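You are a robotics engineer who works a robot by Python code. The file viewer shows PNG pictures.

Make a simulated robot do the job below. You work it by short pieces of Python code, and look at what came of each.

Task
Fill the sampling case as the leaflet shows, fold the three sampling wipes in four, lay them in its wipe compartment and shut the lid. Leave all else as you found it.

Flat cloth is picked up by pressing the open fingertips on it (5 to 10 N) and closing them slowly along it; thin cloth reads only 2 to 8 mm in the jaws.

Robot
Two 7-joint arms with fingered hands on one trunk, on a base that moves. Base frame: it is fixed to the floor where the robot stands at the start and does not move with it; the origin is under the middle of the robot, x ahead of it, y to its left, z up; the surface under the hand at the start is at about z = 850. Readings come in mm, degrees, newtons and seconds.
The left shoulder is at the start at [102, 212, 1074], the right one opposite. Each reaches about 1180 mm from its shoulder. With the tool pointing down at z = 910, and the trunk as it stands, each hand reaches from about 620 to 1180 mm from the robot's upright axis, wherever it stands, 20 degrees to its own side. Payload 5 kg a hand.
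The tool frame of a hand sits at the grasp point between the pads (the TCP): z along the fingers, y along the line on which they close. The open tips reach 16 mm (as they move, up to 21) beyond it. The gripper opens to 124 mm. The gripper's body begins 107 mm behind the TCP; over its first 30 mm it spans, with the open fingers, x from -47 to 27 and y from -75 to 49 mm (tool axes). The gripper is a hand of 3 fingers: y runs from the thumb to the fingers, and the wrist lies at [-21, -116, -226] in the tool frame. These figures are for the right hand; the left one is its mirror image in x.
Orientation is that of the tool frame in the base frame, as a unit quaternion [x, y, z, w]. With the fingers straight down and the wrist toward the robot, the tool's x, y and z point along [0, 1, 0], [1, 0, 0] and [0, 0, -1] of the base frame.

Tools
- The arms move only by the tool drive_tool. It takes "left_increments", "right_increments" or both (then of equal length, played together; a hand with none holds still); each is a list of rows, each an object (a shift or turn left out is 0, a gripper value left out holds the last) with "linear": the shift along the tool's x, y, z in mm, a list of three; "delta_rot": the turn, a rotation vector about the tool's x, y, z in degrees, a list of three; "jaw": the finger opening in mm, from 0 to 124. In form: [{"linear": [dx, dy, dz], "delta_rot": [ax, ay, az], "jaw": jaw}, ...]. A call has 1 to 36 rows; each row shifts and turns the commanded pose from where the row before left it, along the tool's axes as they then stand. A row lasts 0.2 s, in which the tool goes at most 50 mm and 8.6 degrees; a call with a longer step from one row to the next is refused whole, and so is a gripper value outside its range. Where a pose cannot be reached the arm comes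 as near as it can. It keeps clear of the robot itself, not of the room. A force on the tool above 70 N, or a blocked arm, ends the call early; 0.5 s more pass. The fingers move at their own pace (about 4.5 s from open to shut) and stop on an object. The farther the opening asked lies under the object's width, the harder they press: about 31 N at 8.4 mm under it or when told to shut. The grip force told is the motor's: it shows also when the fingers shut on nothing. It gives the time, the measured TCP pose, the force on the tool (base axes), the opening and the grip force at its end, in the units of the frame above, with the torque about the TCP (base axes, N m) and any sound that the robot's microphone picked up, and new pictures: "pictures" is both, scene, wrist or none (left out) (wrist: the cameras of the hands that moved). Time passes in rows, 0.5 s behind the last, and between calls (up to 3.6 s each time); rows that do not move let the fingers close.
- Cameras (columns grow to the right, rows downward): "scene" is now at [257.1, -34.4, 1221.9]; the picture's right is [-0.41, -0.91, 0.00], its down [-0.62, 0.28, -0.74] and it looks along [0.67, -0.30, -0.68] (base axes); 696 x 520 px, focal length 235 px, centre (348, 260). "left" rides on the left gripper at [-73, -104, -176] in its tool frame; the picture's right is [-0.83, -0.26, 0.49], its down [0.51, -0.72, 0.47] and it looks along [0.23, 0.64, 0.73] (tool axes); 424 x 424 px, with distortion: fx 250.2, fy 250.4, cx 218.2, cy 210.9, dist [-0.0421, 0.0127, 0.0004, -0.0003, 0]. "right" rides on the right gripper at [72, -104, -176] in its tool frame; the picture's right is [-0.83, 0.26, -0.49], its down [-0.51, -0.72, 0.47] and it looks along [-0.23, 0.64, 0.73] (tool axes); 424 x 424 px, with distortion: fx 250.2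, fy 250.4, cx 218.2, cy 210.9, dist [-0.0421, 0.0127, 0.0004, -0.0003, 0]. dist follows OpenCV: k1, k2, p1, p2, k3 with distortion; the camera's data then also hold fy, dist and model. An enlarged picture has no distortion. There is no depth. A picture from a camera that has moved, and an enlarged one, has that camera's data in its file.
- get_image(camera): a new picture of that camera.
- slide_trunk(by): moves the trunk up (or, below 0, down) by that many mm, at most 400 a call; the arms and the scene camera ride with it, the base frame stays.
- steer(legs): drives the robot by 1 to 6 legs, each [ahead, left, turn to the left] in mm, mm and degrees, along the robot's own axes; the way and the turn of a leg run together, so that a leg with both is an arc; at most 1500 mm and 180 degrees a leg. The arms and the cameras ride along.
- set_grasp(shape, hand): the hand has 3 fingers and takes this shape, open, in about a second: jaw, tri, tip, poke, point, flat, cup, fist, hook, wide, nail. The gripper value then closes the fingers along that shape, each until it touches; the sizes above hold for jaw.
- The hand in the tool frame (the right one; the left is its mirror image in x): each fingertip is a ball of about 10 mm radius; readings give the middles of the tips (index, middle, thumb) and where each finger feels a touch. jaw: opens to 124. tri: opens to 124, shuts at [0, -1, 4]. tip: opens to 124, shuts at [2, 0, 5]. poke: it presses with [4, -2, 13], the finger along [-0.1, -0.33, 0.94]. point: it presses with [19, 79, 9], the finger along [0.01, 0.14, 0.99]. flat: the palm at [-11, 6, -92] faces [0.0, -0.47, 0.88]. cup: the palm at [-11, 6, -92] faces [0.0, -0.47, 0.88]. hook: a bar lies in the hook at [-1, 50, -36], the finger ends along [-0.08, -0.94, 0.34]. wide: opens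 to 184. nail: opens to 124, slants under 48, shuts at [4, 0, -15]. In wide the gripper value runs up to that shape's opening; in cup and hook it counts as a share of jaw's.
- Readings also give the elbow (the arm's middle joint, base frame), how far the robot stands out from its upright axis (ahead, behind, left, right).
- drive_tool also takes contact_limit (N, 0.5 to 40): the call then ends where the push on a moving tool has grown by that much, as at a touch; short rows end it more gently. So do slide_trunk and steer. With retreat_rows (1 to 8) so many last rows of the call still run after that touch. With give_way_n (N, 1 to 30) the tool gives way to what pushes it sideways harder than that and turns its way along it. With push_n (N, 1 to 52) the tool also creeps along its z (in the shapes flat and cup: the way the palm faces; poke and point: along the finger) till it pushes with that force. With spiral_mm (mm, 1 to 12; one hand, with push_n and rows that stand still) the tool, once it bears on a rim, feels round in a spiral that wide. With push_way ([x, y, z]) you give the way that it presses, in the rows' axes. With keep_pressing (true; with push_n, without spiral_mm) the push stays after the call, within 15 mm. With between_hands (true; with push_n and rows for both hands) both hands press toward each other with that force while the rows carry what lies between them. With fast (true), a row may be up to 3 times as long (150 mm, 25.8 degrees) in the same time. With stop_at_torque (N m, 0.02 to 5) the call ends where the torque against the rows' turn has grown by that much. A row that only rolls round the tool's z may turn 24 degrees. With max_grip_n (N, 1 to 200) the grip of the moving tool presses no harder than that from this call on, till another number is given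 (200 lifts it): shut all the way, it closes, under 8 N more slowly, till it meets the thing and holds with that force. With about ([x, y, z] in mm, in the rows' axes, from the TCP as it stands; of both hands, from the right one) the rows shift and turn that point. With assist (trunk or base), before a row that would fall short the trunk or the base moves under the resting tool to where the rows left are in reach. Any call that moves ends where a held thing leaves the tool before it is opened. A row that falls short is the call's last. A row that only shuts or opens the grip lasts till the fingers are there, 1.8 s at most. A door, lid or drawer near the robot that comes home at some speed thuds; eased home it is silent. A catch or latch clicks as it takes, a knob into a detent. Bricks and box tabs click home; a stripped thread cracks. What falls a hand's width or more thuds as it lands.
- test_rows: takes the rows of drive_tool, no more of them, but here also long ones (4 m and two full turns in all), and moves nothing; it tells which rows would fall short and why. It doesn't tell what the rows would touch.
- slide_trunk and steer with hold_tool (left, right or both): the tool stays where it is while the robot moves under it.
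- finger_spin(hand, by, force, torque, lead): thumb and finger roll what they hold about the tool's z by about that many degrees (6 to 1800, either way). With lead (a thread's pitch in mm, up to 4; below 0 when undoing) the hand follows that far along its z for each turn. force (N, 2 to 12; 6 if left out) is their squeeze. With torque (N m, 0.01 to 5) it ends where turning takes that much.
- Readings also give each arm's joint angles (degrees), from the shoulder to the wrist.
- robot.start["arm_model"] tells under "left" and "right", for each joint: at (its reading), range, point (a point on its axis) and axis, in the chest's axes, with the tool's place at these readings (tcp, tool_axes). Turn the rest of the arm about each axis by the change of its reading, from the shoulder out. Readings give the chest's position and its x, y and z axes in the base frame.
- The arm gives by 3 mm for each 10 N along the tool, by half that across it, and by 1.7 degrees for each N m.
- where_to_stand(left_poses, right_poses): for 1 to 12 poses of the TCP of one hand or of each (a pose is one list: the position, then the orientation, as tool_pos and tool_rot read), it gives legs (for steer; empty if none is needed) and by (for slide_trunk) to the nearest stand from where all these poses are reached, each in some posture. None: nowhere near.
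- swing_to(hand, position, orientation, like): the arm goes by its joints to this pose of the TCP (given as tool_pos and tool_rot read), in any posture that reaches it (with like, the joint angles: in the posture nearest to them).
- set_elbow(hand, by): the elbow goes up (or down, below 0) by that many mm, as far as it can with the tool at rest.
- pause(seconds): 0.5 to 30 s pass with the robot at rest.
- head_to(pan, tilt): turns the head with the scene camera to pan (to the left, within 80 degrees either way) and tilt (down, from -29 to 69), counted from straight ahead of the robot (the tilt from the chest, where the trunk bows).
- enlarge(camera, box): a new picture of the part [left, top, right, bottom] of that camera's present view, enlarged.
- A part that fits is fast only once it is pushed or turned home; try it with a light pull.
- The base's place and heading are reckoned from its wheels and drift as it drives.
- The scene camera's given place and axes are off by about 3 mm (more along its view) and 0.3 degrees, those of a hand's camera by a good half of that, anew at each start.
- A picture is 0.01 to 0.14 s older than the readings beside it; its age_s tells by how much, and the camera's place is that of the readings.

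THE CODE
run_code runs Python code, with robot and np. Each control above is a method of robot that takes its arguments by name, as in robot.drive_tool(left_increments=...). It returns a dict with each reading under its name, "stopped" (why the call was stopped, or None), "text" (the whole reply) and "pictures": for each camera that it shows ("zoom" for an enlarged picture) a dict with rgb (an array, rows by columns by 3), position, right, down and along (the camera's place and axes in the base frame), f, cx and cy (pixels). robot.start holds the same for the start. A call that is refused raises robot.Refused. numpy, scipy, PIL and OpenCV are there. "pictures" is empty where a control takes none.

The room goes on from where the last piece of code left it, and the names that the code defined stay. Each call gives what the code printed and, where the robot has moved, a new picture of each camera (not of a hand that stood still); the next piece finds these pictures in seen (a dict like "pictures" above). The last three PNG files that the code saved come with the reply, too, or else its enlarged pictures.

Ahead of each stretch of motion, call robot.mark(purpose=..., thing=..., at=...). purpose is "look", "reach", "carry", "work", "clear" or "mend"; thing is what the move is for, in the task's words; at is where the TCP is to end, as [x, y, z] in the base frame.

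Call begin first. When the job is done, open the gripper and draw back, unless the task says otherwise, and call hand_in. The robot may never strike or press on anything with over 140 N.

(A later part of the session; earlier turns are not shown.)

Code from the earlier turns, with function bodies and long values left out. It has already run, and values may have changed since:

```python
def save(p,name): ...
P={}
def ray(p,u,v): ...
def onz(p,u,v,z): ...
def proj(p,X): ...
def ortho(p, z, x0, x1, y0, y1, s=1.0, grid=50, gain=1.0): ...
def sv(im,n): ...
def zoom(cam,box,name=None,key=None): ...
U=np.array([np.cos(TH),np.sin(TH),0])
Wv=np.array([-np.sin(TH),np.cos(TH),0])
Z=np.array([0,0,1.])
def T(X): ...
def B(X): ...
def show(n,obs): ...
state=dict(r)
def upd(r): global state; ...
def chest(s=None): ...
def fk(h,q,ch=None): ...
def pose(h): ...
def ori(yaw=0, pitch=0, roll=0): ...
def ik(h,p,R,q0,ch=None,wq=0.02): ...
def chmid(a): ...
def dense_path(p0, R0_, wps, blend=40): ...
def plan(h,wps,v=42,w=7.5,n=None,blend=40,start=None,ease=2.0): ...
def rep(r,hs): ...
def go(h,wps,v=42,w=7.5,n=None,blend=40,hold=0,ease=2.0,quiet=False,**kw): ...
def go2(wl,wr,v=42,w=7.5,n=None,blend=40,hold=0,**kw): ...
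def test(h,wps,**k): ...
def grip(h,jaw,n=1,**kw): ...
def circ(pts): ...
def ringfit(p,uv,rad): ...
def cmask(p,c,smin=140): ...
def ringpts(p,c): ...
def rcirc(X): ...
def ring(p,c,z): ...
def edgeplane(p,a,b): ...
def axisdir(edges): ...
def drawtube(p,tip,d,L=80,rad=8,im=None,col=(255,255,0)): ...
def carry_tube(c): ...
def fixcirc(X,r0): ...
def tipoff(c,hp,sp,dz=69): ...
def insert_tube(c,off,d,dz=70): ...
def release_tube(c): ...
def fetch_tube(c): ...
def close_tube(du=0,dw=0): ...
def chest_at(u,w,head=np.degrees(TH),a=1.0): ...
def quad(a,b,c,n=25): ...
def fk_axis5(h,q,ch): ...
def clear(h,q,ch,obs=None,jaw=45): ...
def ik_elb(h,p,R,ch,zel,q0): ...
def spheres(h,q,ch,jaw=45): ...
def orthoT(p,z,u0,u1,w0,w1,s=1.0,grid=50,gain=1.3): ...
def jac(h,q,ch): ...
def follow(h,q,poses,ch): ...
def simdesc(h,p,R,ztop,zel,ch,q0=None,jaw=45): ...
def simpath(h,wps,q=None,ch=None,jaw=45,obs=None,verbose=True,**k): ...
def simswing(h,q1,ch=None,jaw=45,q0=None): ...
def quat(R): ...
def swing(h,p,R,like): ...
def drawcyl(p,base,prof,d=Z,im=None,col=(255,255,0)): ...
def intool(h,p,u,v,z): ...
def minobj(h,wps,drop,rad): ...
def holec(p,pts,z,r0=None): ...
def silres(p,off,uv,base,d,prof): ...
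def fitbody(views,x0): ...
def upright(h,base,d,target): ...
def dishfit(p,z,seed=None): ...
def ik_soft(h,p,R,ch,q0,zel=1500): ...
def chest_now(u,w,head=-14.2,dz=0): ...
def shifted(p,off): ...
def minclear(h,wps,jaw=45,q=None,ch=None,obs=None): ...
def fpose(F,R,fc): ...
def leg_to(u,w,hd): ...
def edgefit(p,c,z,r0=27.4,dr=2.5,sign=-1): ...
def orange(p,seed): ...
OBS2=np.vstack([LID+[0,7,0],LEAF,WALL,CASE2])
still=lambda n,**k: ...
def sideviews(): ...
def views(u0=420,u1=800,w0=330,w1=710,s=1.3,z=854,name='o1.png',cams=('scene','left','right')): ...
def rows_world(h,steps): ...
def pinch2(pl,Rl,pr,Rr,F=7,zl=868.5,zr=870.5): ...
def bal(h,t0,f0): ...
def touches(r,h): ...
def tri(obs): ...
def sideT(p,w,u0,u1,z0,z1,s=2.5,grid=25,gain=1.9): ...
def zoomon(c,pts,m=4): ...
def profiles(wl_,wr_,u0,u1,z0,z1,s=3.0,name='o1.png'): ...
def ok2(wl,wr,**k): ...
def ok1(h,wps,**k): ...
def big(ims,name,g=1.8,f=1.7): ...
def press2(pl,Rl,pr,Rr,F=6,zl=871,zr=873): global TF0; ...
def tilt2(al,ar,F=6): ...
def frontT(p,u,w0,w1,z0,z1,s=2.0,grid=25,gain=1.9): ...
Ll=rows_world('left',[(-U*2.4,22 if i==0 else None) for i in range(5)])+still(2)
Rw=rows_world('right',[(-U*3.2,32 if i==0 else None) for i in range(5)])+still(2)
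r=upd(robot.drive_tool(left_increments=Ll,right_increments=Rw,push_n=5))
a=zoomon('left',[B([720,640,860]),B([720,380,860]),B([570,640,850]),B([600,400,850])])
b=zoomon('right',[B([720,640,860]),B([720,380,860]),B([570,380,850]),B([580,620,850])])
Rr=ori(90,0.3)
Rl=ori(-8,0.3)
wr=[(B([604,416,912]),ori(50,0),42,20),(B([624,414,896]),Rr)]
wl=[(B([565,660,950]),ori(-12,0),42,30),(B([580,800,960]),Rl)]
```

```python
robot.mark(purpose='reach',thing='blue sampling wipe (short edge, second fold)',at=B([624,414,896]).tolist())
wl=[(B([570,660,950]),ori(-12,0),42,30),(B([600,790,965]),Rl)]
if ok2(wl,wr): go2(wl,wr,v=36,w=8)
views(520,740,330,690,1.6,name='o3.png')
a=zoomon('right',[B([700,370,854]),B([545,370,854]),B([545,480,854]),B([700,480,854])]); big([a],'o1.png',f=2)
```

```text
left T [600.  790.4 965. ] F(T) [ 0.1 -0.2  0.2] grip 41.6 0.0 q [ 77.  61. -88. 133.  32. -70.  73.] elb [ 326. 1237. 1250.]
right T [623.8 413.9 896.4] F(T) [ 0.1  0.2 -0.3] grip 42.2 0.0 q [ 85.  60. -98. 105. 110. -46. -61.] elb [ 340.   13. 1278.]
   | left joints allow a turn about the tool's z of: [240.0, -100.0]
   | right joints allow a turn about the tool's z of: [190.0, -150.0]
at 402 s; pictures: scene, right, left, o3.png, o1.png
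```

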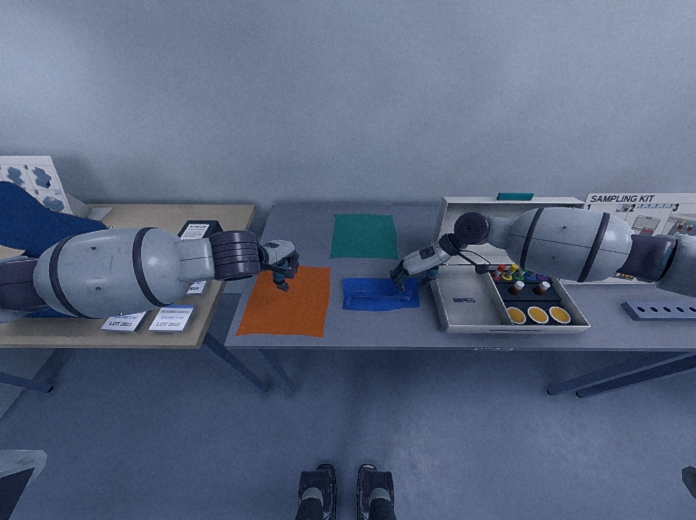

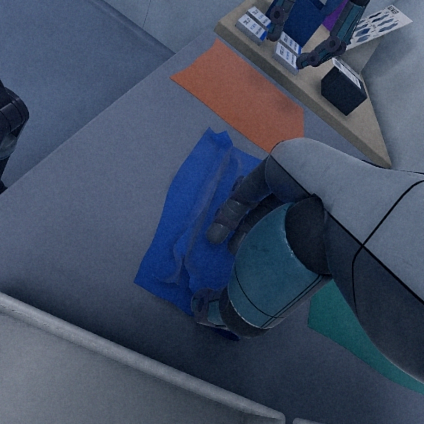

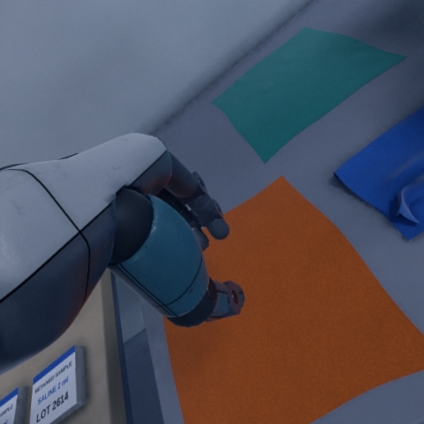

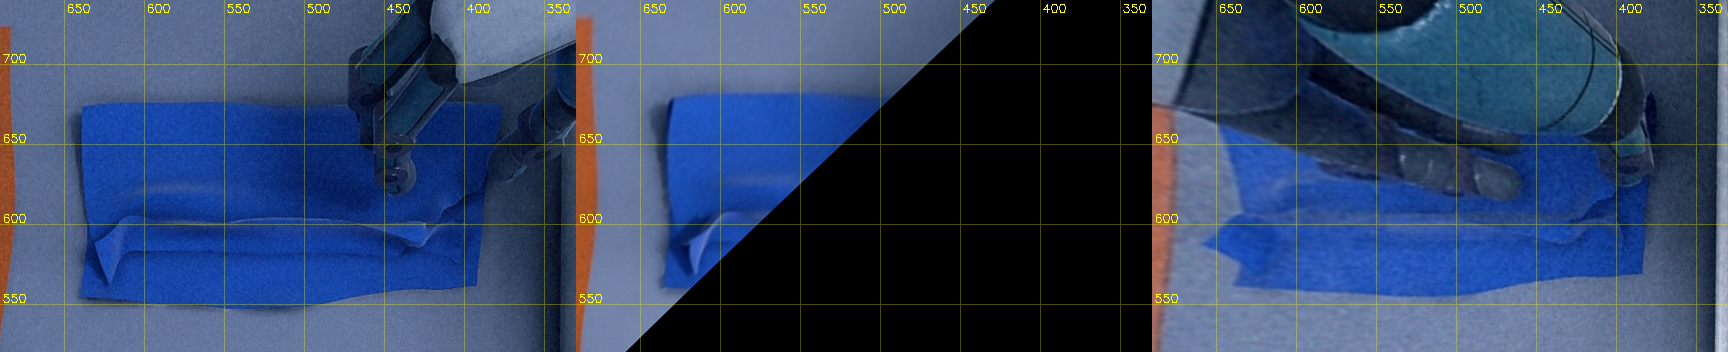

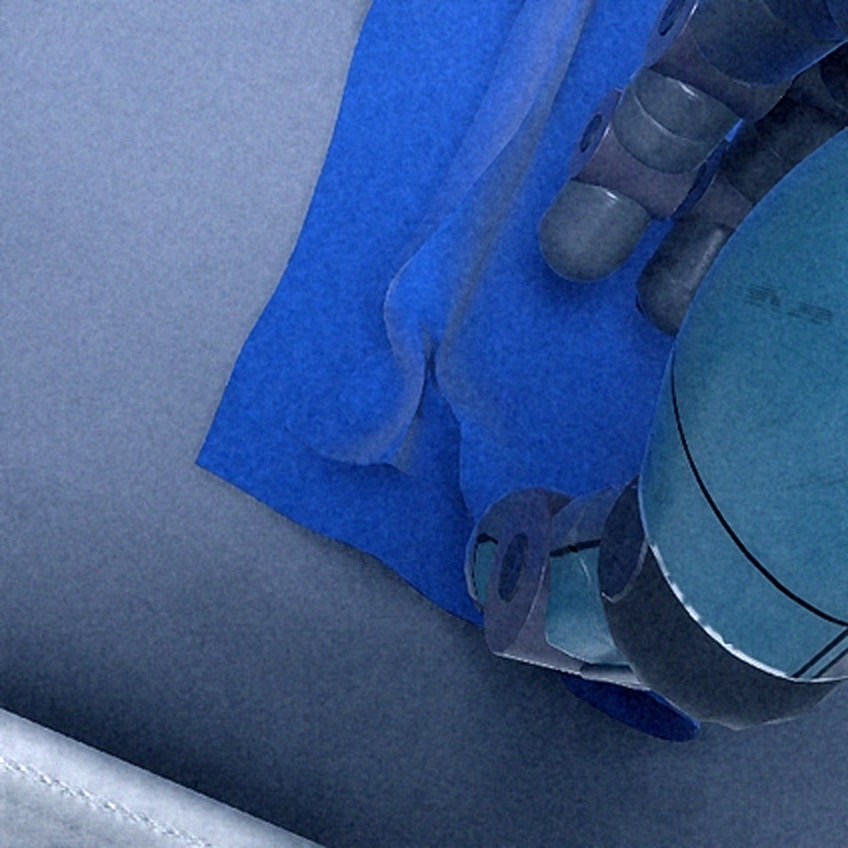

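```python
def press1(h,uw,R,F=7,z=876,jaw=None,n=6):
    go(h,[(B([*uw,z+7]),R,jaw,5),(B([*uw,z]),R)],v=10,w=5,hold=1,quiet=True)
    TF0[h]=(np.array(state[h+'_torque']),np.array(state[h+'_wrist_force']))
    r=upd(robot.drive_tool(**{h+'_increments':still(n)},push_n=F)); rep(r,[h]); b=bal(h,*TF0[h]); print(b,touches(r,h),state[h+'_fingertips']); return b[0][1]
robot.mark(purpose='reach',thing='blue sampling wipe (short edge, second fold)',at=B([634,425,868]).tolist())
y=press1('right',(634,425),ori(90,0.5),z=874,jaw=45)
a=zoomon('right',[B([690,370,854]),B([580,370,854]),B([580,480,854]),B([690,480,854])]); big([a],'o1.png',f=2)
c=zoomon('scene',[B([700,500,900]),B([550,350,854])]); sv(np.clip(c['rgb']*1.7,0,255).astype(np.uint8),'o2.png')
```

```text
right T [634.6 425.4 868.4] F(T) [ 0.2 -0.8  9.6] grip 43.8 0.1 q [ 83.  57. -98. 102. 109. -45. -62.] elb [ 357.   28. 1261.]
   | left_mean force: [-0.1, -0.26, 0.21]
   | right_mean force: [-0.03, -0.37, 4.47]
   | right joints allow a turn about the tool's z of: [30.0, -150.0]
(array([  0.9, -35.6]), array([ 0.3, -0.5, -9.7])) None [[9.2, 31.8, 4.4], [-14.5, 31.5, 4.7], [0.6, -33.8, 3.5]]
at 404 s; pictures: scene, right, o1.png, o2.png
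```

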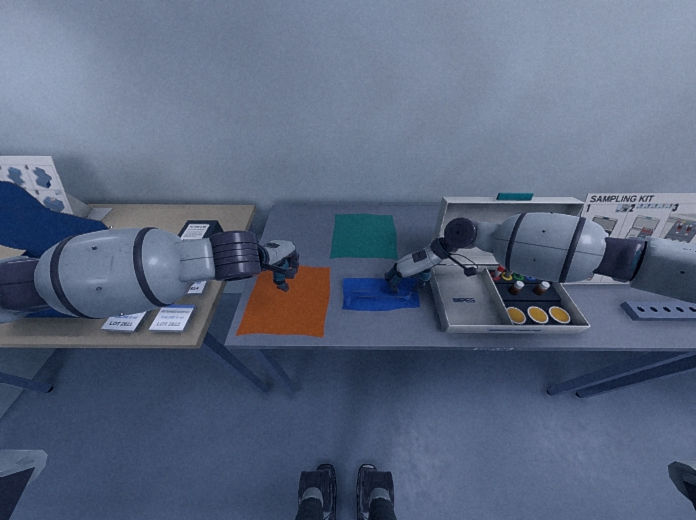

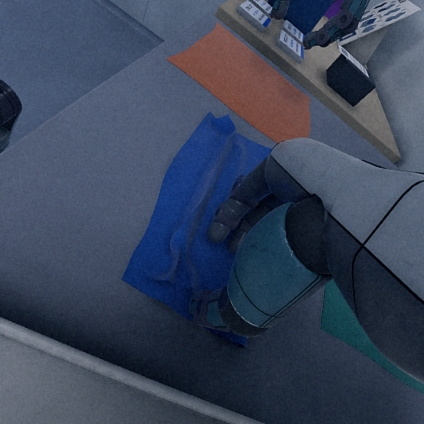

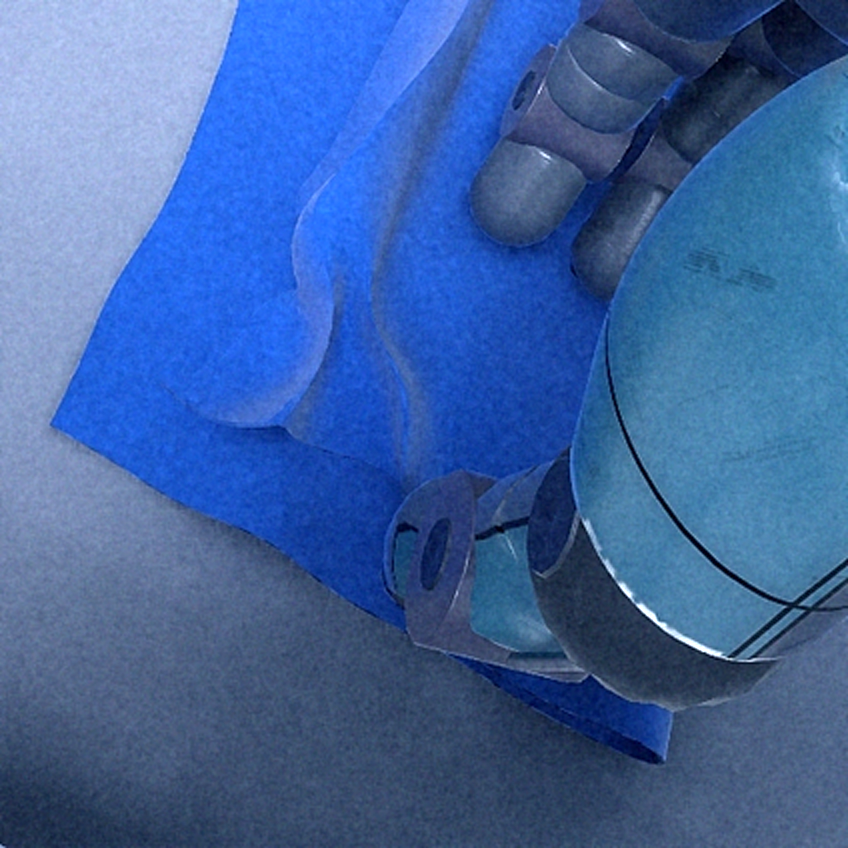

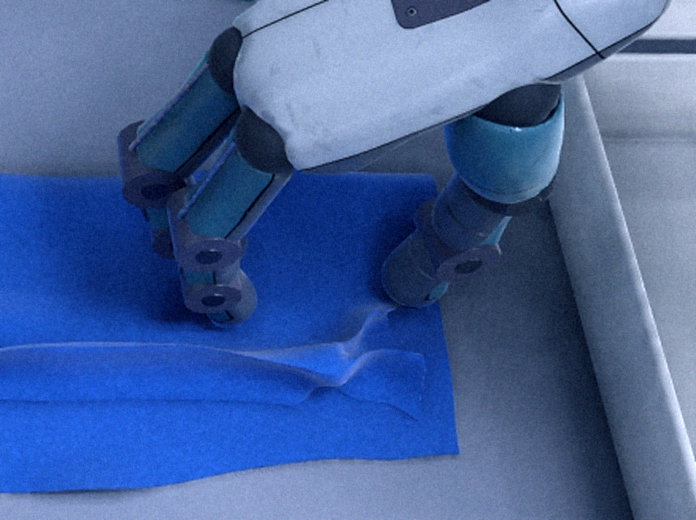

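```python
def balance(h,y,F=7,lo=-22,hi=-1,n=3):
    for i in range(n):
        if lo<=y<=hi: break
        a=float(np.clip((-11-y)/32,-0.9,0.9))
        r=upd(robot.drive_tool(**{h+'_increments':[{'delta_rot':[a,0,0]}]+still(2)},push_n=F)); b=bal(h,*TF0[h]); y=b[0][1]; print('tilt',round(a,2),b,touches(r,h))
    return y
y=balance('right',y)
if -26<y<3:
    robot.mark(purpose='work',thing='blue sampling wipe (second fold)',at=B([634,430,905]).tolist())
    r=upd(robot.drive_tool(right_increments=[{'jaw':0.0}]+still(3),push_n=6,max_grip_n=25)); rep(r,['right']); print(bal('right',*TF0['right']),touches(r,'right'),state['right_fingertips'])
    go('right',[(B([634,432,912]),None)],v=14); print(state['right_fingertips'])
    a=zoomon('right',[B([690,370,854]),B([560,370,854]),B([560,500,854]),B([690,480,900])]); big([a],'o1.png',f=2)
    c=zoomon('scene',[B([700,640,900]),B([550,350,854])]); sv(np.clip(c['rgb']*1.7,0,255).astype(np.uint8),'o2.png')
```

```text
tilt 0.77 (array([-1.1, 13.6]), array([ 0.6,  0.6, -6.1])) None
tilt -0.77 (array([ -6.3, -25.1]), array([ 0.9,  1.1, -8.5])) None
tilt 0.44 (array([-3.8, -8.5]), array([ 0.9,  0.7, -7. ])) None
right T [634.5 425.5 868.9] F(T) [1.  0.4 5.7] grip 0.0 24.8 q [ 83.  57. -98. 102. 108. -45. -61.] elb [ 358.   28. 1261.]
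   | left_mean force: [-0.03, -0.31, 0.1]
   | right_mean force: [0.51, 0.03, 5.43]
   | right joints allow a turn about the tool's z of: [190.0, -150.0]
(array([  0.3, -13.6]), array([-0.6,  0.5, -5.8])) None [[12.0, 6.1, 6.0], [-15.3, 5.7, 5.3], [-2.0, -6.7, 4.2]]
right T [633.8 430.8 908.9] F(T) [ 0.  -0.1 -0.7] grip 0.0 25.2 q [ 86.  58. -97. 105. 108. -48. -58.] elb [ 354.   23. 1275.]
   | right joints allow a turn about the tool's z of: [190.0, -150.0]
[[11.4, 6.9, 6.2], [-17.1, 6.2, 4.6], [-2.0, -6.7, 4.2]]
at 412 s; pictures: scene, right, o1.png, o2.png
```

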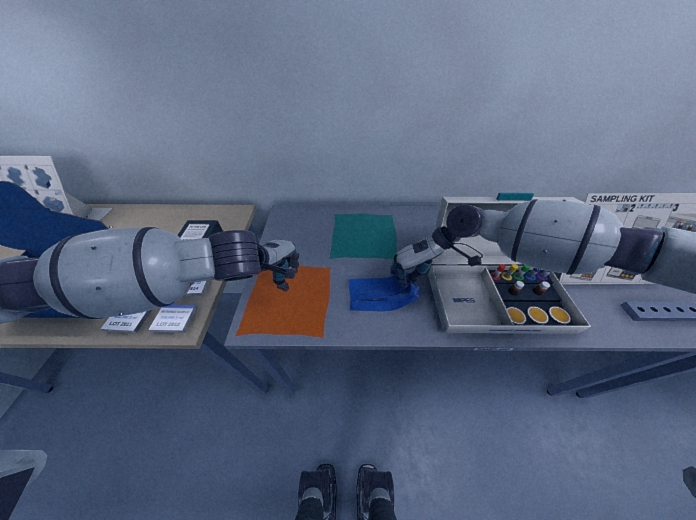

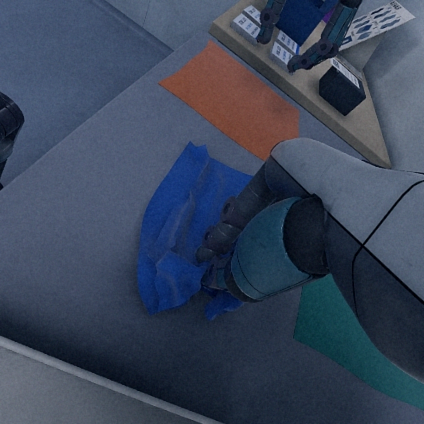

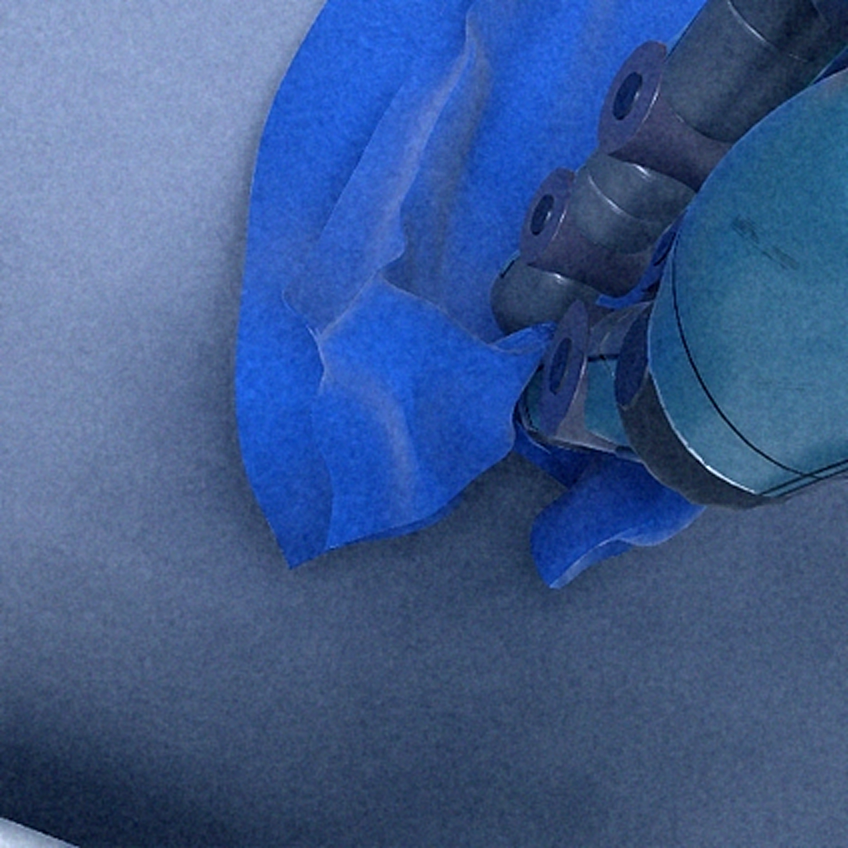

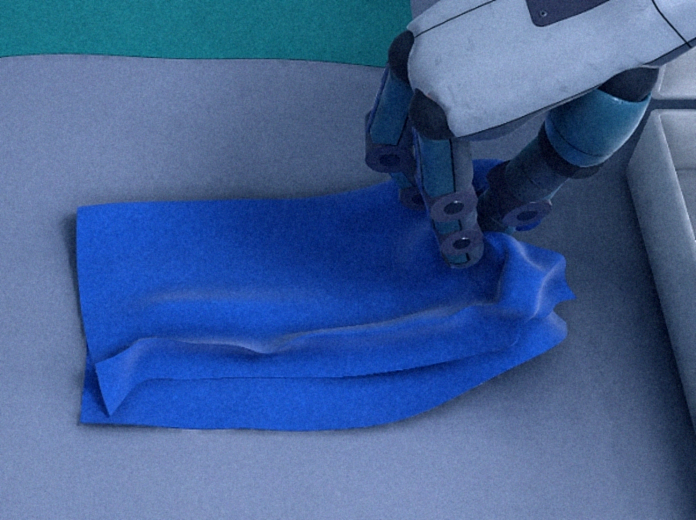

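```python
wr=[(B([632,470,1010]),ori(90,0),None,50),(B([615,455,1160]),ori(70,-2),None,60),(B([560,242,1160]),ori(0,-6))]
c=minclear('right',wr,jaw=5,obs=OBS2)
if c>15 and ok1('right',wr,v=30):
    robot.mark(purpose='carry',thing='blue sampling wipe (to the wipe compartment)',at=B([560,242,1160]).tolist())
    go('right',wr,v=30,w=6,hold=3)
    a=zoomon('right',[B([560,330,1150]),B([560,160,1150]),B([560,330,880]),B([560,160,880])]); big([a],'o1.png',f=2); P['hr']=a
    c=zoomon('scene',[B([560,340,1170]),B([560,140,1170]),B([480,340,858]),B([480,140,858])]); P['hang']=c; sv(np.clip(c['rgb']*1.6,0,255).astype(np.uint8),'o2.png')
    sv(frontT(c,555,130,350,850,1180,2.2),'o3.png')
```

```text
min clear ('cuff', 58) at [633. 433. 913.] end q [111.  88. -94. 134.  71. -72.  48.]
right T [ 560.9  242.5 1160.1] F(T) [ 0.1 -0.2 -0.5] grip 0.0 25.0 q [108.  88. -91. 133.  72. -72.  48.] elb [ 133.  -66. 1365.]
   | left_mean force: [0.08, -0.3, 0.01]
   | right_mean force: [-0.09, -0.32, -0.5]
   | right joints allow a turn about the tool's z of: [120.0, -220.0]
at 417 s; pictures: scene, right, o1.png, o2.png, o3.png
```

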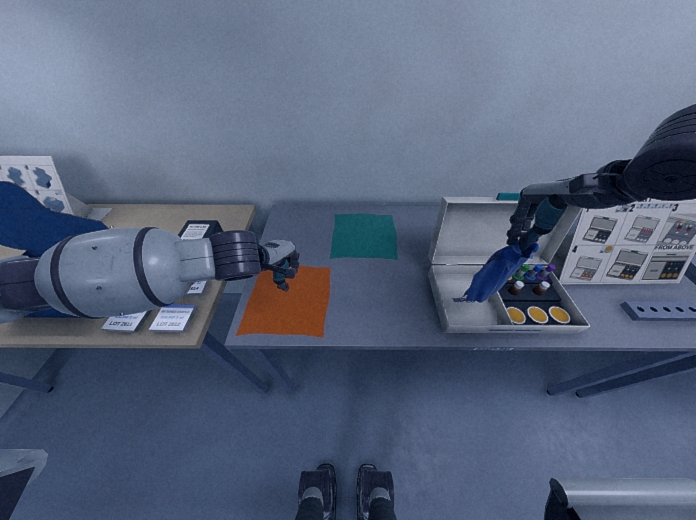

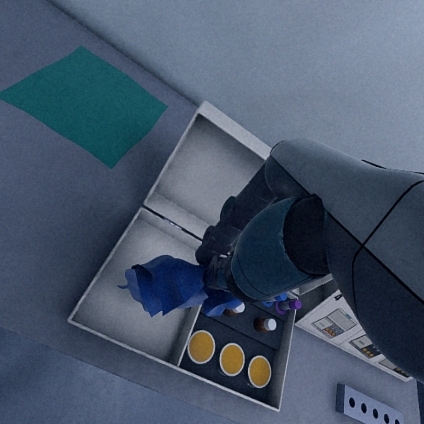

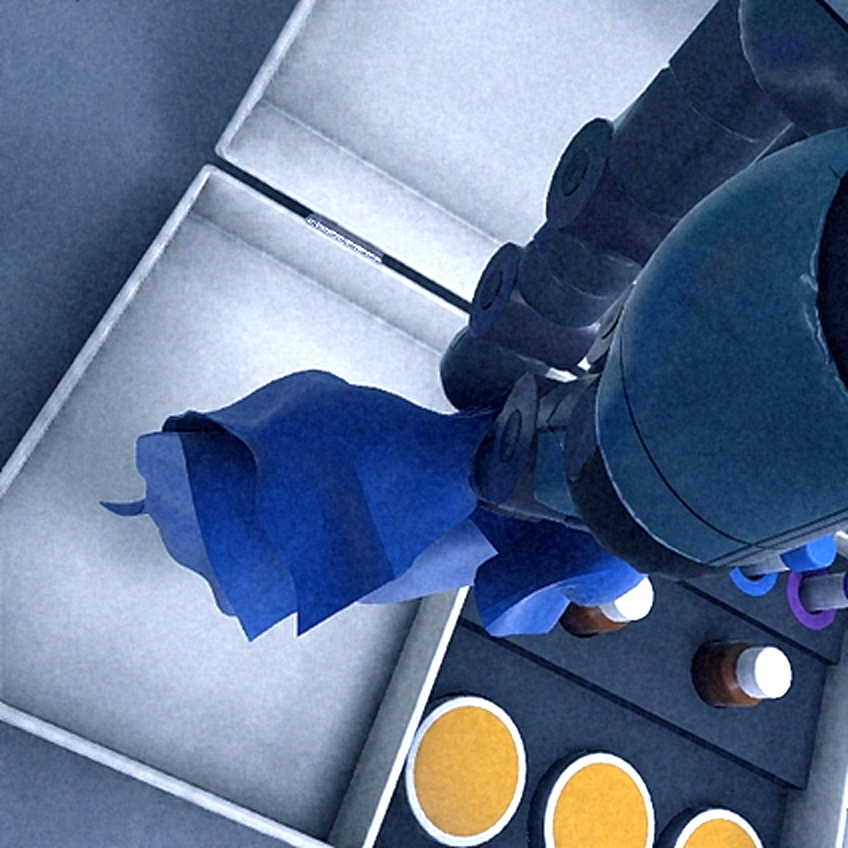

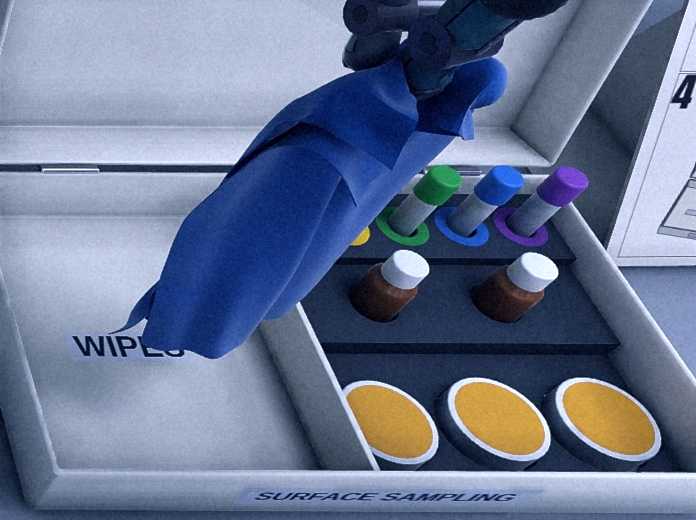

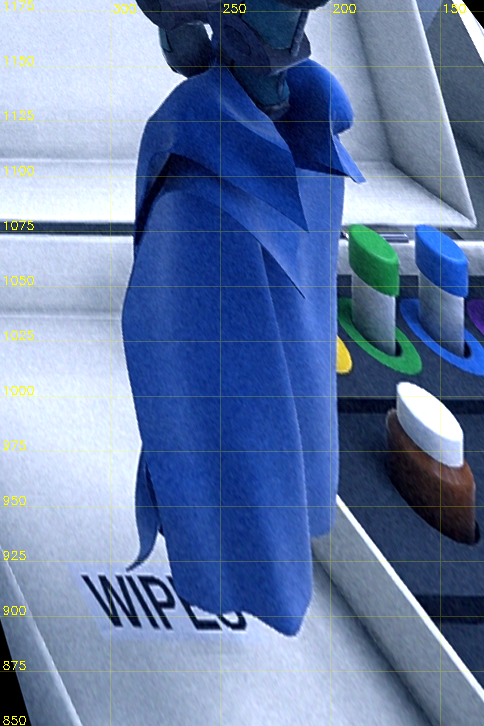

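```python
h=P['hr']; s=P['hang']
print('top corner',tri([(h,(149,317.5)),(s,(397,170))]))
print('bot corner',tri([(h,(125,320)),(s,(358,208))]))
print('dogear',tri([(h,(50,251.5)),(s,(110,333))]))
for a in [(117,305),(75,256),(69,218),(100,280)]:
    for b in [(215,358),(240,347),(143,345),(265,320)]:
        r_=tri([(h,a),(s,b)])
        if r_[1][0]<5: print(a,b,r_)
print('crease top',tri([(h,(246,317)),(s,(472,138))]))
print('crease low',tri([(h,(180,301)),(s,(265,320))]),tri([(h,(180,301)),(s,(297,305))]))
print(T(h['position']))
```

```text
top corner (array([ 506.,  264., 1136.]), [0.0, 0.0])
bot corner (array([ 506.,  267., 1109.]), [0.2, 0.2])
dogear (array([548., 299., 935.]), [0.6, 0.6])
(117, 305) (215, 358) (array([537., 239., 925.]), [0.5, 0.5])
(117, 305) (240, 347) (array([531., 242., 952.]), [3.5, 3.5])
(117, 305) (265, 320) (array([525., 248., 990.]), [3.8, 3.8])
crease top (array([ 520.,  229., 1141.]), [0.7, 0.7])
crease low (array([560., 198., 925.]), [2.2, 2.2]) (array([550., 206., 963.]), [1.8, 1.8])
[ 473.8  314.8 1346.9]
at 417 s; pictures: none, as the robot has not moved
```

```python
wr=[(B([580,420,1165]),ori(55,-3),None,60),(B([585,635,1130]),ori(90,0),None,25),(B([590,638,1088]),ori(90,0),None,12),(B([622,612,1066]),ori(90,0),None,15),(B([628,530,990]),ori(90,0))]
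c=minclear('right',wr,jaw=5,obs=OBS2)
if c>15 and ok1('right',wr,v=30):
    robot.mark(purpose='mend',thing='blue sampling wipe (curled in a one-point hold, lay it out again)',at=B([628,530,990]).tolist())
    go('right',wr,v=28,w=6,hold=1)
    a=zoomon('right',[B([700,660,854]),B([540,660,854]),B([560,500,990]),B([680,500,990])]); b=zoomon('left',[B([700,660,854]),B([540,660,854]),B([560,500,990]),B([680,500,990])]); big([b,a],'o1.png',f=1.8)
    c=zoomon('scene',[B([700,680,860]),B([630,470,1020]),B([530,660,858]),B([530,470,858])]); sv(np.clip(c['rgb']*1.6,0,255).astype(np.uint8),'o2.png')
```

```text
min clear ('fore', 119) at [628. 530. 990.] end q [ 90.  52. -93. 111. 102. -50. -40.]
right T [629.4 529.4 990.2] F(T) [-0.   0.2 -0.5] grip 0.0 25.0 q [ 92.  52. -95. 111. 102. -49. -40.] elb [ 403.   56. 1299.]
   | right joints allow a turn about the tool's z of: [180.0, -160.0]
at 423 s; pictures: scene, right, o1.png, o2.png
```

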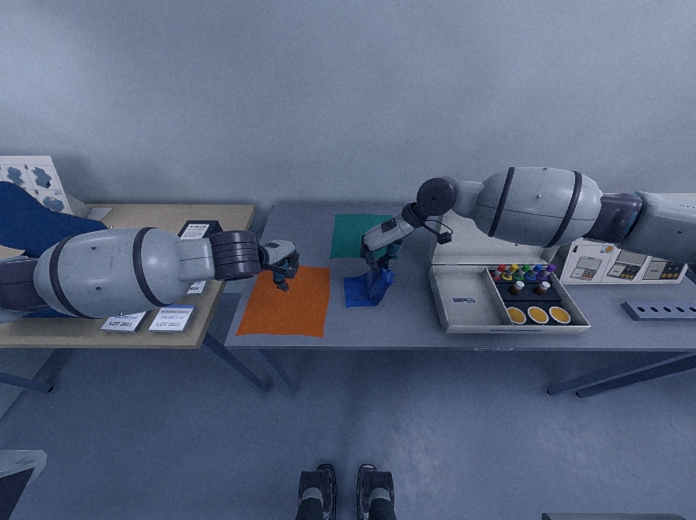

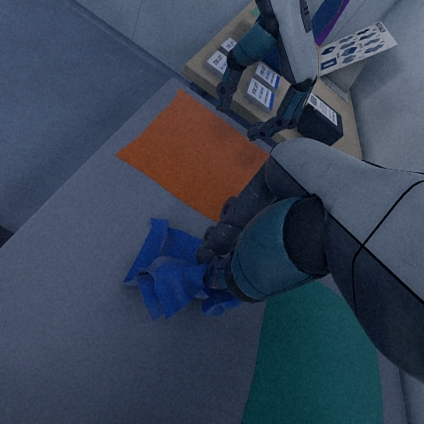

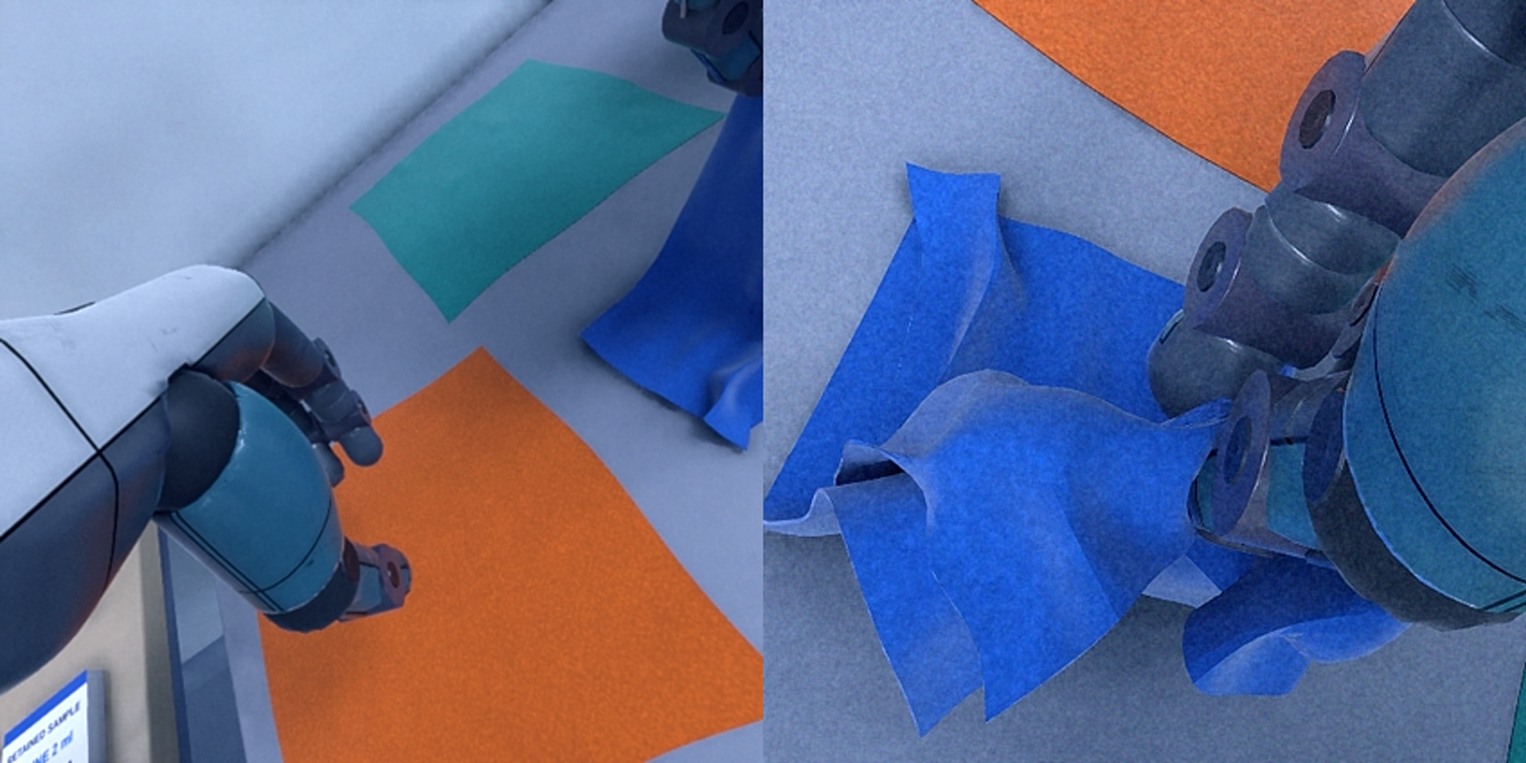

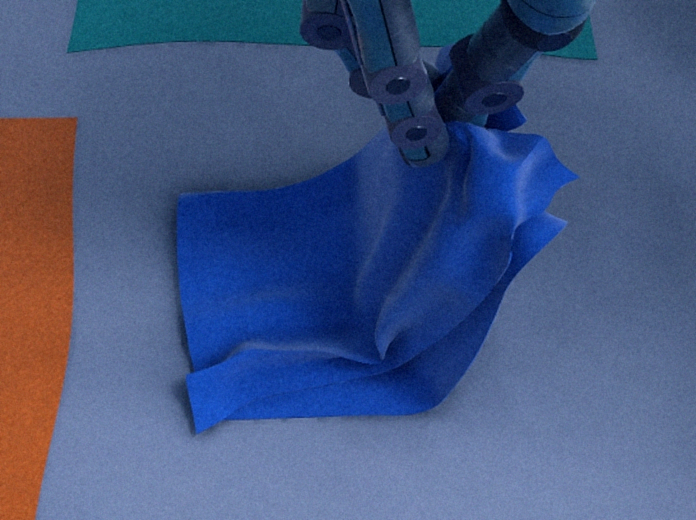

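```python
go('right',[(B([630,428,918]),ori(90,0),None,10),(B([631,436,890]),ori(90,0),None,8),(B([631,446,873]),ori(90,0))],v=16,hold=1)
a=zoomon('right',[B([700,370,854]),B([550,370,854]),B([550,500,854]),B([690,480,900])]); big([a],'o1.png',f=2)
c=zoomon('scene',[B([700,660,900]),B([540,350,854])]); sv(np.clip(c['rgb']*1.7,0,255).astype(np.uint8),'o2.png')
```

```text
right T [630.8 446.1 873.3] F(T) [0.4 0.  1.9] grip 0.0 25.1 q [ 83.  56. -98. 103. 106. -45. -58.] elb [ 364.   35. 1259.]
   | right joints allow a turn about the tool's z of: [190.0, -150.0]
at 427 s; pictures: scene, right, o1.png, o2.png
```

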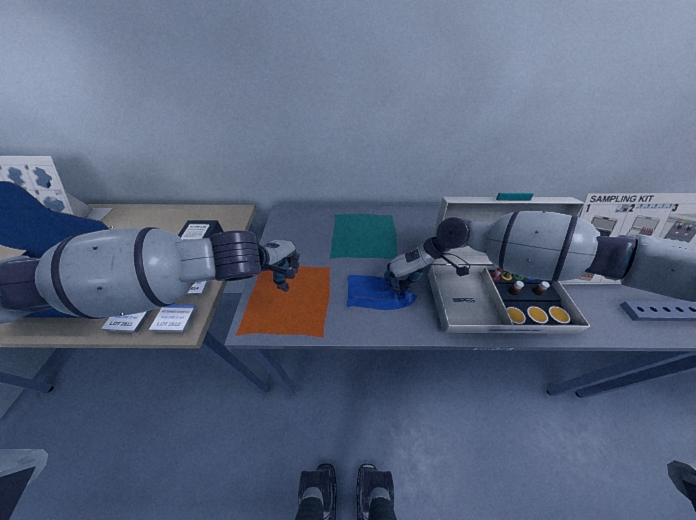

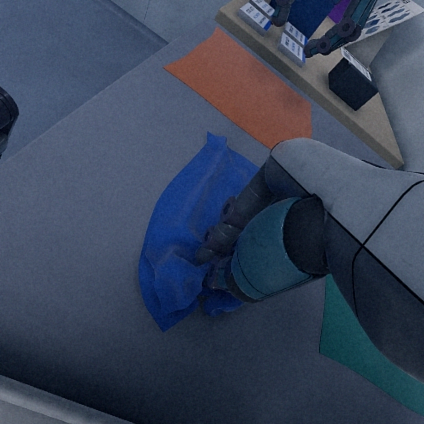

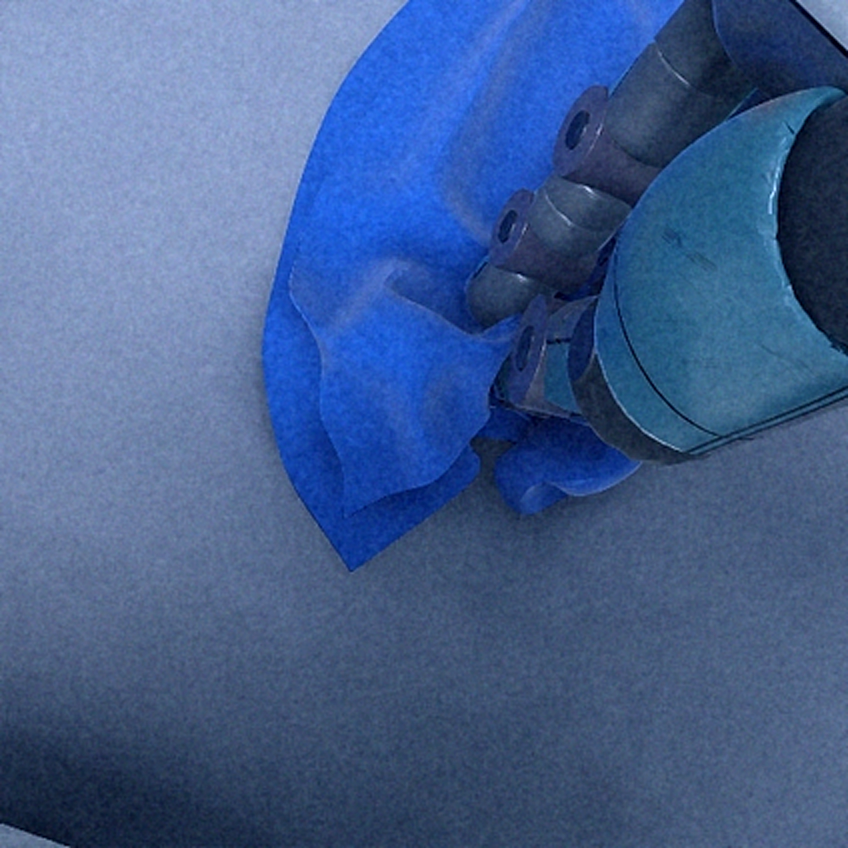

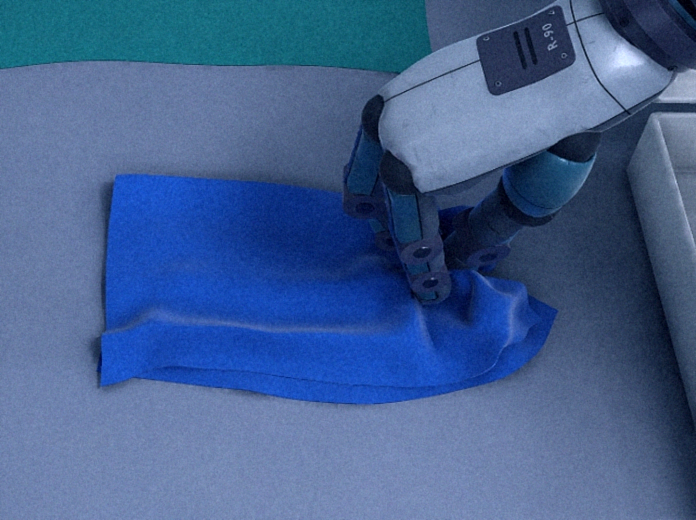

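```python
robot.mark(purpose='clear',thing='blue sampling wipe (smooth the end and let go)',at=B([631,425,869]).tolist())
r=upd(robot.drive_tool(right_increments=rows_world('right',[(-Z*2.5,None),(-Z*1.5,None)])+still(3),push_n=6)); rep(r,['right'])
Rw=rows_world('right',[(-Wv*2.8,52 if i==0 else None) for i in range(9)])+still(1)
r=upd(robot.drive_tool(right_increments=Rw,push_n=6)); rep(r,['right']); print(state['right_fingertips'])
a=zoomon('right',[B([700,370,854]),B([550,370,854]),B([550,500,854]),B([690,480,900])]); big([a],'o1.png',f=2)
c=zoomon('scene',[B([700,660,900]),B([540,350,854])]); sv(np.clip(c['rgb']*1.7,0,255).astype(np.uint8),'o2.png')
```

```text
right T [631.3 446.  869.7] F(T) [-0.  -0.6  5.1] grip 0.0 25.0 q [ 83.  56. -98. 103. 106. -45. -58.] elb [ 365.   35. 1257.]
   | left_mean force: [0.09, -0.31, 0.16]
   | right_mean force: [0.0, -0.51, 4.49]
   | right joints allow a turn about the tool's z of: [190.0, -150.0]
right T [631.1 421.1 867.9] F(T) [-0.2  1.4  4.3] grip 53.0 0.1 q [ 81.  58. -96. 102. 108. -46. -62.] elb [ 349.   25. 1257.]
   | right joints allow a turn about the tool's z of: [190.0, -150.0]
[[8.3, 36.0, 5.2], [-15.4, 35.7, 3.6], [0.3, -36.7, 4.8]]
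at 430 s; pictures: scene, right, o1.png, o2.png
```

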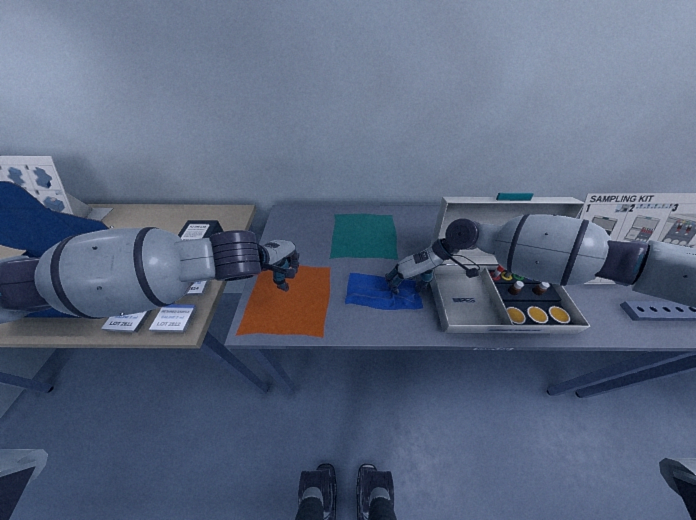

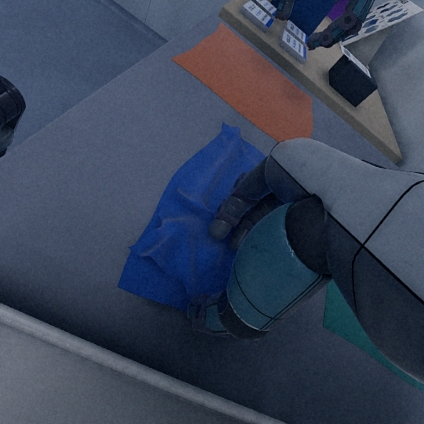

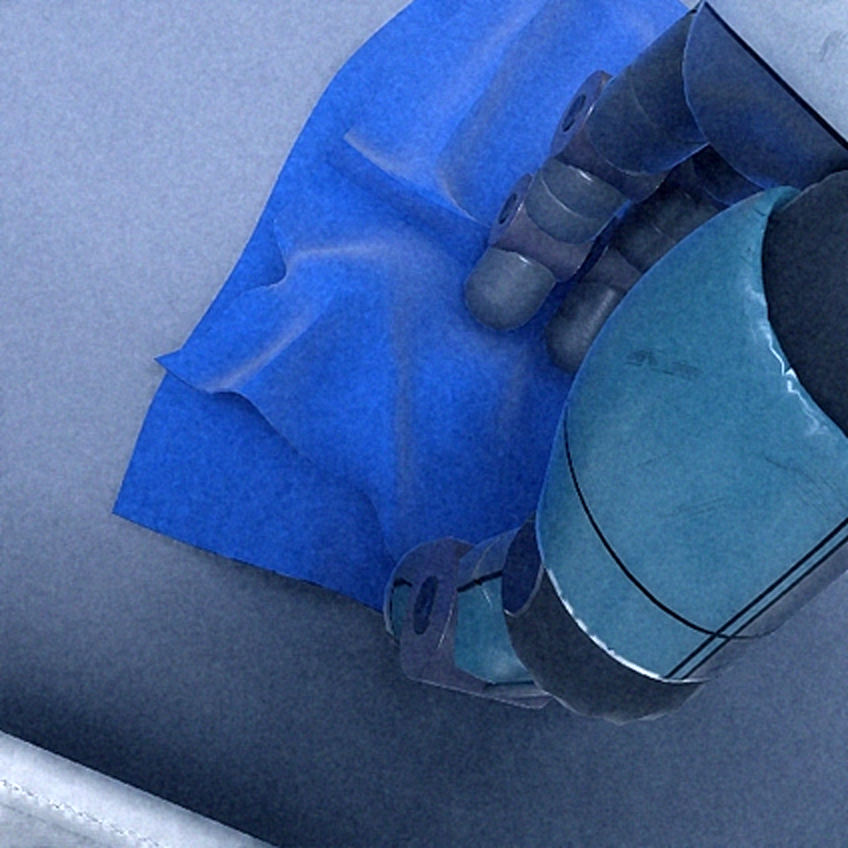

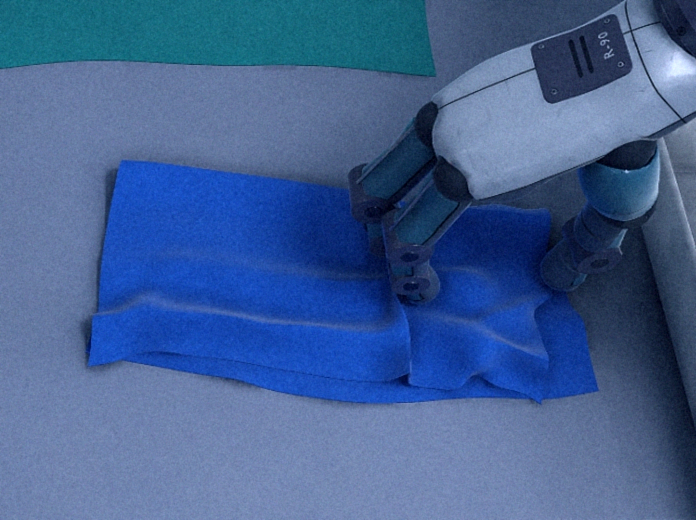

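```python
views(520,740,330,690,1.8,name='o3.png',cams=('scene','right'))
RR=ori(90,0.3); RL=ori(-90,0.3)
for ul,ur in ((674,584),(584,674)):
    wl=[(B([ul-20,640,960]),ori(-60,0),44,40),(B([ul,510,905]),RL,None,10),(B([ul,510,872]),RL)]
    wr=[(B([631,425,905]),RR,44,10),(B([ur,470,908]),RR,None,10),(B([ur,510,905]),RR,None,10),(B([ur,510,872]),RR)]
    print(ok2(wl,wr))
    d=ul-629+596; e=ur-629+596
    wl2=wl+[(B([ul,510,1050]),RL),(B([d,170,1040]),RL),(B([d,170,980]),RL),(B([d,282,895]),RL)]
    wr2=wr+[(B([ur,510,1050]),RR),(B([e,170,1040]),RR),(B([e,170,980]),RR),(B([e,282,895]),RR)]
    simpath('left',wl2,jaw=20,obs=OBS2); simpath('right',wr2,jaw=20,obs=OBS2)
```

```text
True
left 30 rows end q [  87.    2. -101.   78.   88.  -40.  -16.] elb [ 549.  812. 1232.] min clear ('ttip', 7) row 29 end [('ttip', 7), ('tips', 34)] err 0.0 qmin [  77.  -11. -101.   68.   33.  -69.  -30.] qmax [ 96.  61. -88. 132.  97. -40.  72.]
right 22 rows end q [ 83.  75. -99. 108. 116. -50. -76.] elb [ 228.  -43. 1306.] min clear ('tips', 8) row 21 end [('tips', 8), ('fing', 24)] err 0.0 qmin [ 82.  54. -99. 103.  97. -68. -83.] qmax [ 95.  85. -92. 119. 123. -42. -38.]
True
left 30 rows end q [  88.    3. -105.   91.   74.  -38.    3.] elb [ 551.  825. 1240.] min clear ('ttip', 7) row 29 end [('ttip', 7), ('thumb', 38)] err 0.0 qmin [  77.   -9. -105.   82.   33.  -69.  -14.] qmax [ 98.  61. -88. 133.  88. -38.  72.]
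right 22 rows end q [ 83.  67. -95.  96. 119. -55. -79.] elb [ 292.  -14. 1285.] min clear ('tips', 8) row 21 end [('tips', 8), ('fing', 24)] err 0.0 qmin [ 82.  48. -96.  92. 106. -71. -84.] qmax [ 95.  75. -89. 105. 124. -46. -47.]
at 430 s; pictures: scene, o3.png
```

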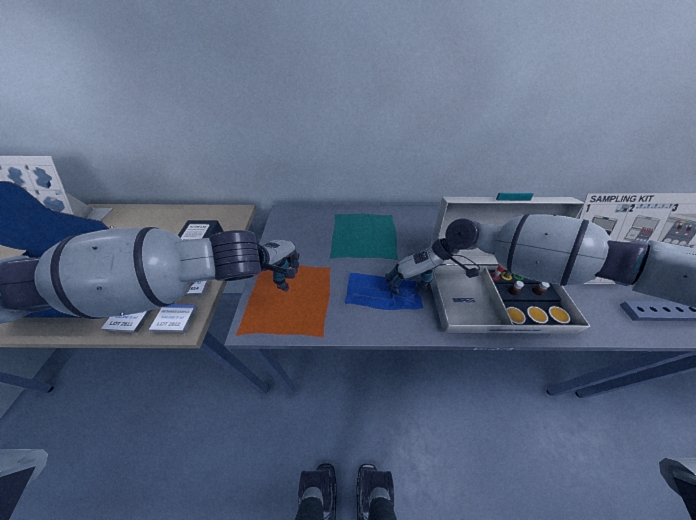

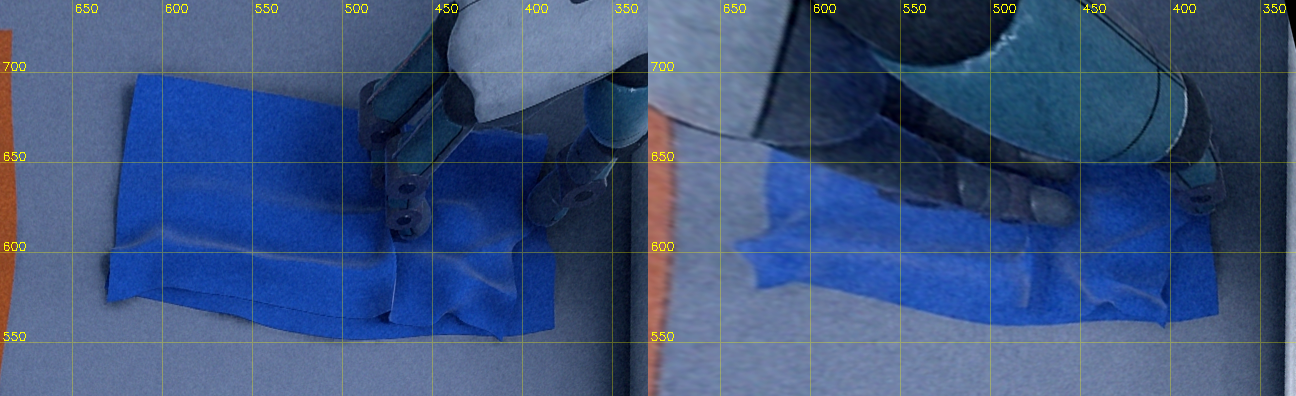

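```python
RR=ori(87.5,0.3); RL=ori(-92.5,0.3)
wl=[(B([650,640,955]),ori(-70,0),44,50),(B([673,502,905]),RL,None,10),(B([673,500,892]),RL)]
wr=[(B([630,423,903]),RR,None,10),(B([590,470,906]),RR,44,15),(B([585,503,902]),RR,None,8),(B([585,503,892]),RR)]
robot.mark(purpose='reach',thing='blue sampling wipe (middle of the strip, second fold)',at=B([629,502,892]).tolist())
if ok2(wl,wr,v=34): go2(wl,wr,v=34,w=8)
views(520,740,330,690,1.6,name='o3.png')
c=zoomon('scene',[B([700,700,1150]),B([600,300,1150]),B([540,350,854]),B([540,650,854])]); sv(np.clip(c['rgb']*1.5,0,255).astype(np.uint8),'o2.png')
```

```text
left T [673.6 500.5 890.9] F(T) [ 0.3 -0.4  0.1] grip 44.4 0.0 q [ 85.  25. -96.  91.  94. -44. -34.] elb [ 515. 1004. 1223.]
right T [584.9 503.2 890. ] F(T) [ 0.2  0.4 -0.5] grip 45.5 0.1 q [ 84.  55. -99. 112.  95. -41. -41.] elb [ 370.   38. 1260.]
   | left joints allow a turn about the tool's z of: [150.0, -80.0]
   | right joints allow a turn about the tool's z of: [170.0, -80.0]
at 434 s; pictures: scene, right, left, o3.png, o2.png
```

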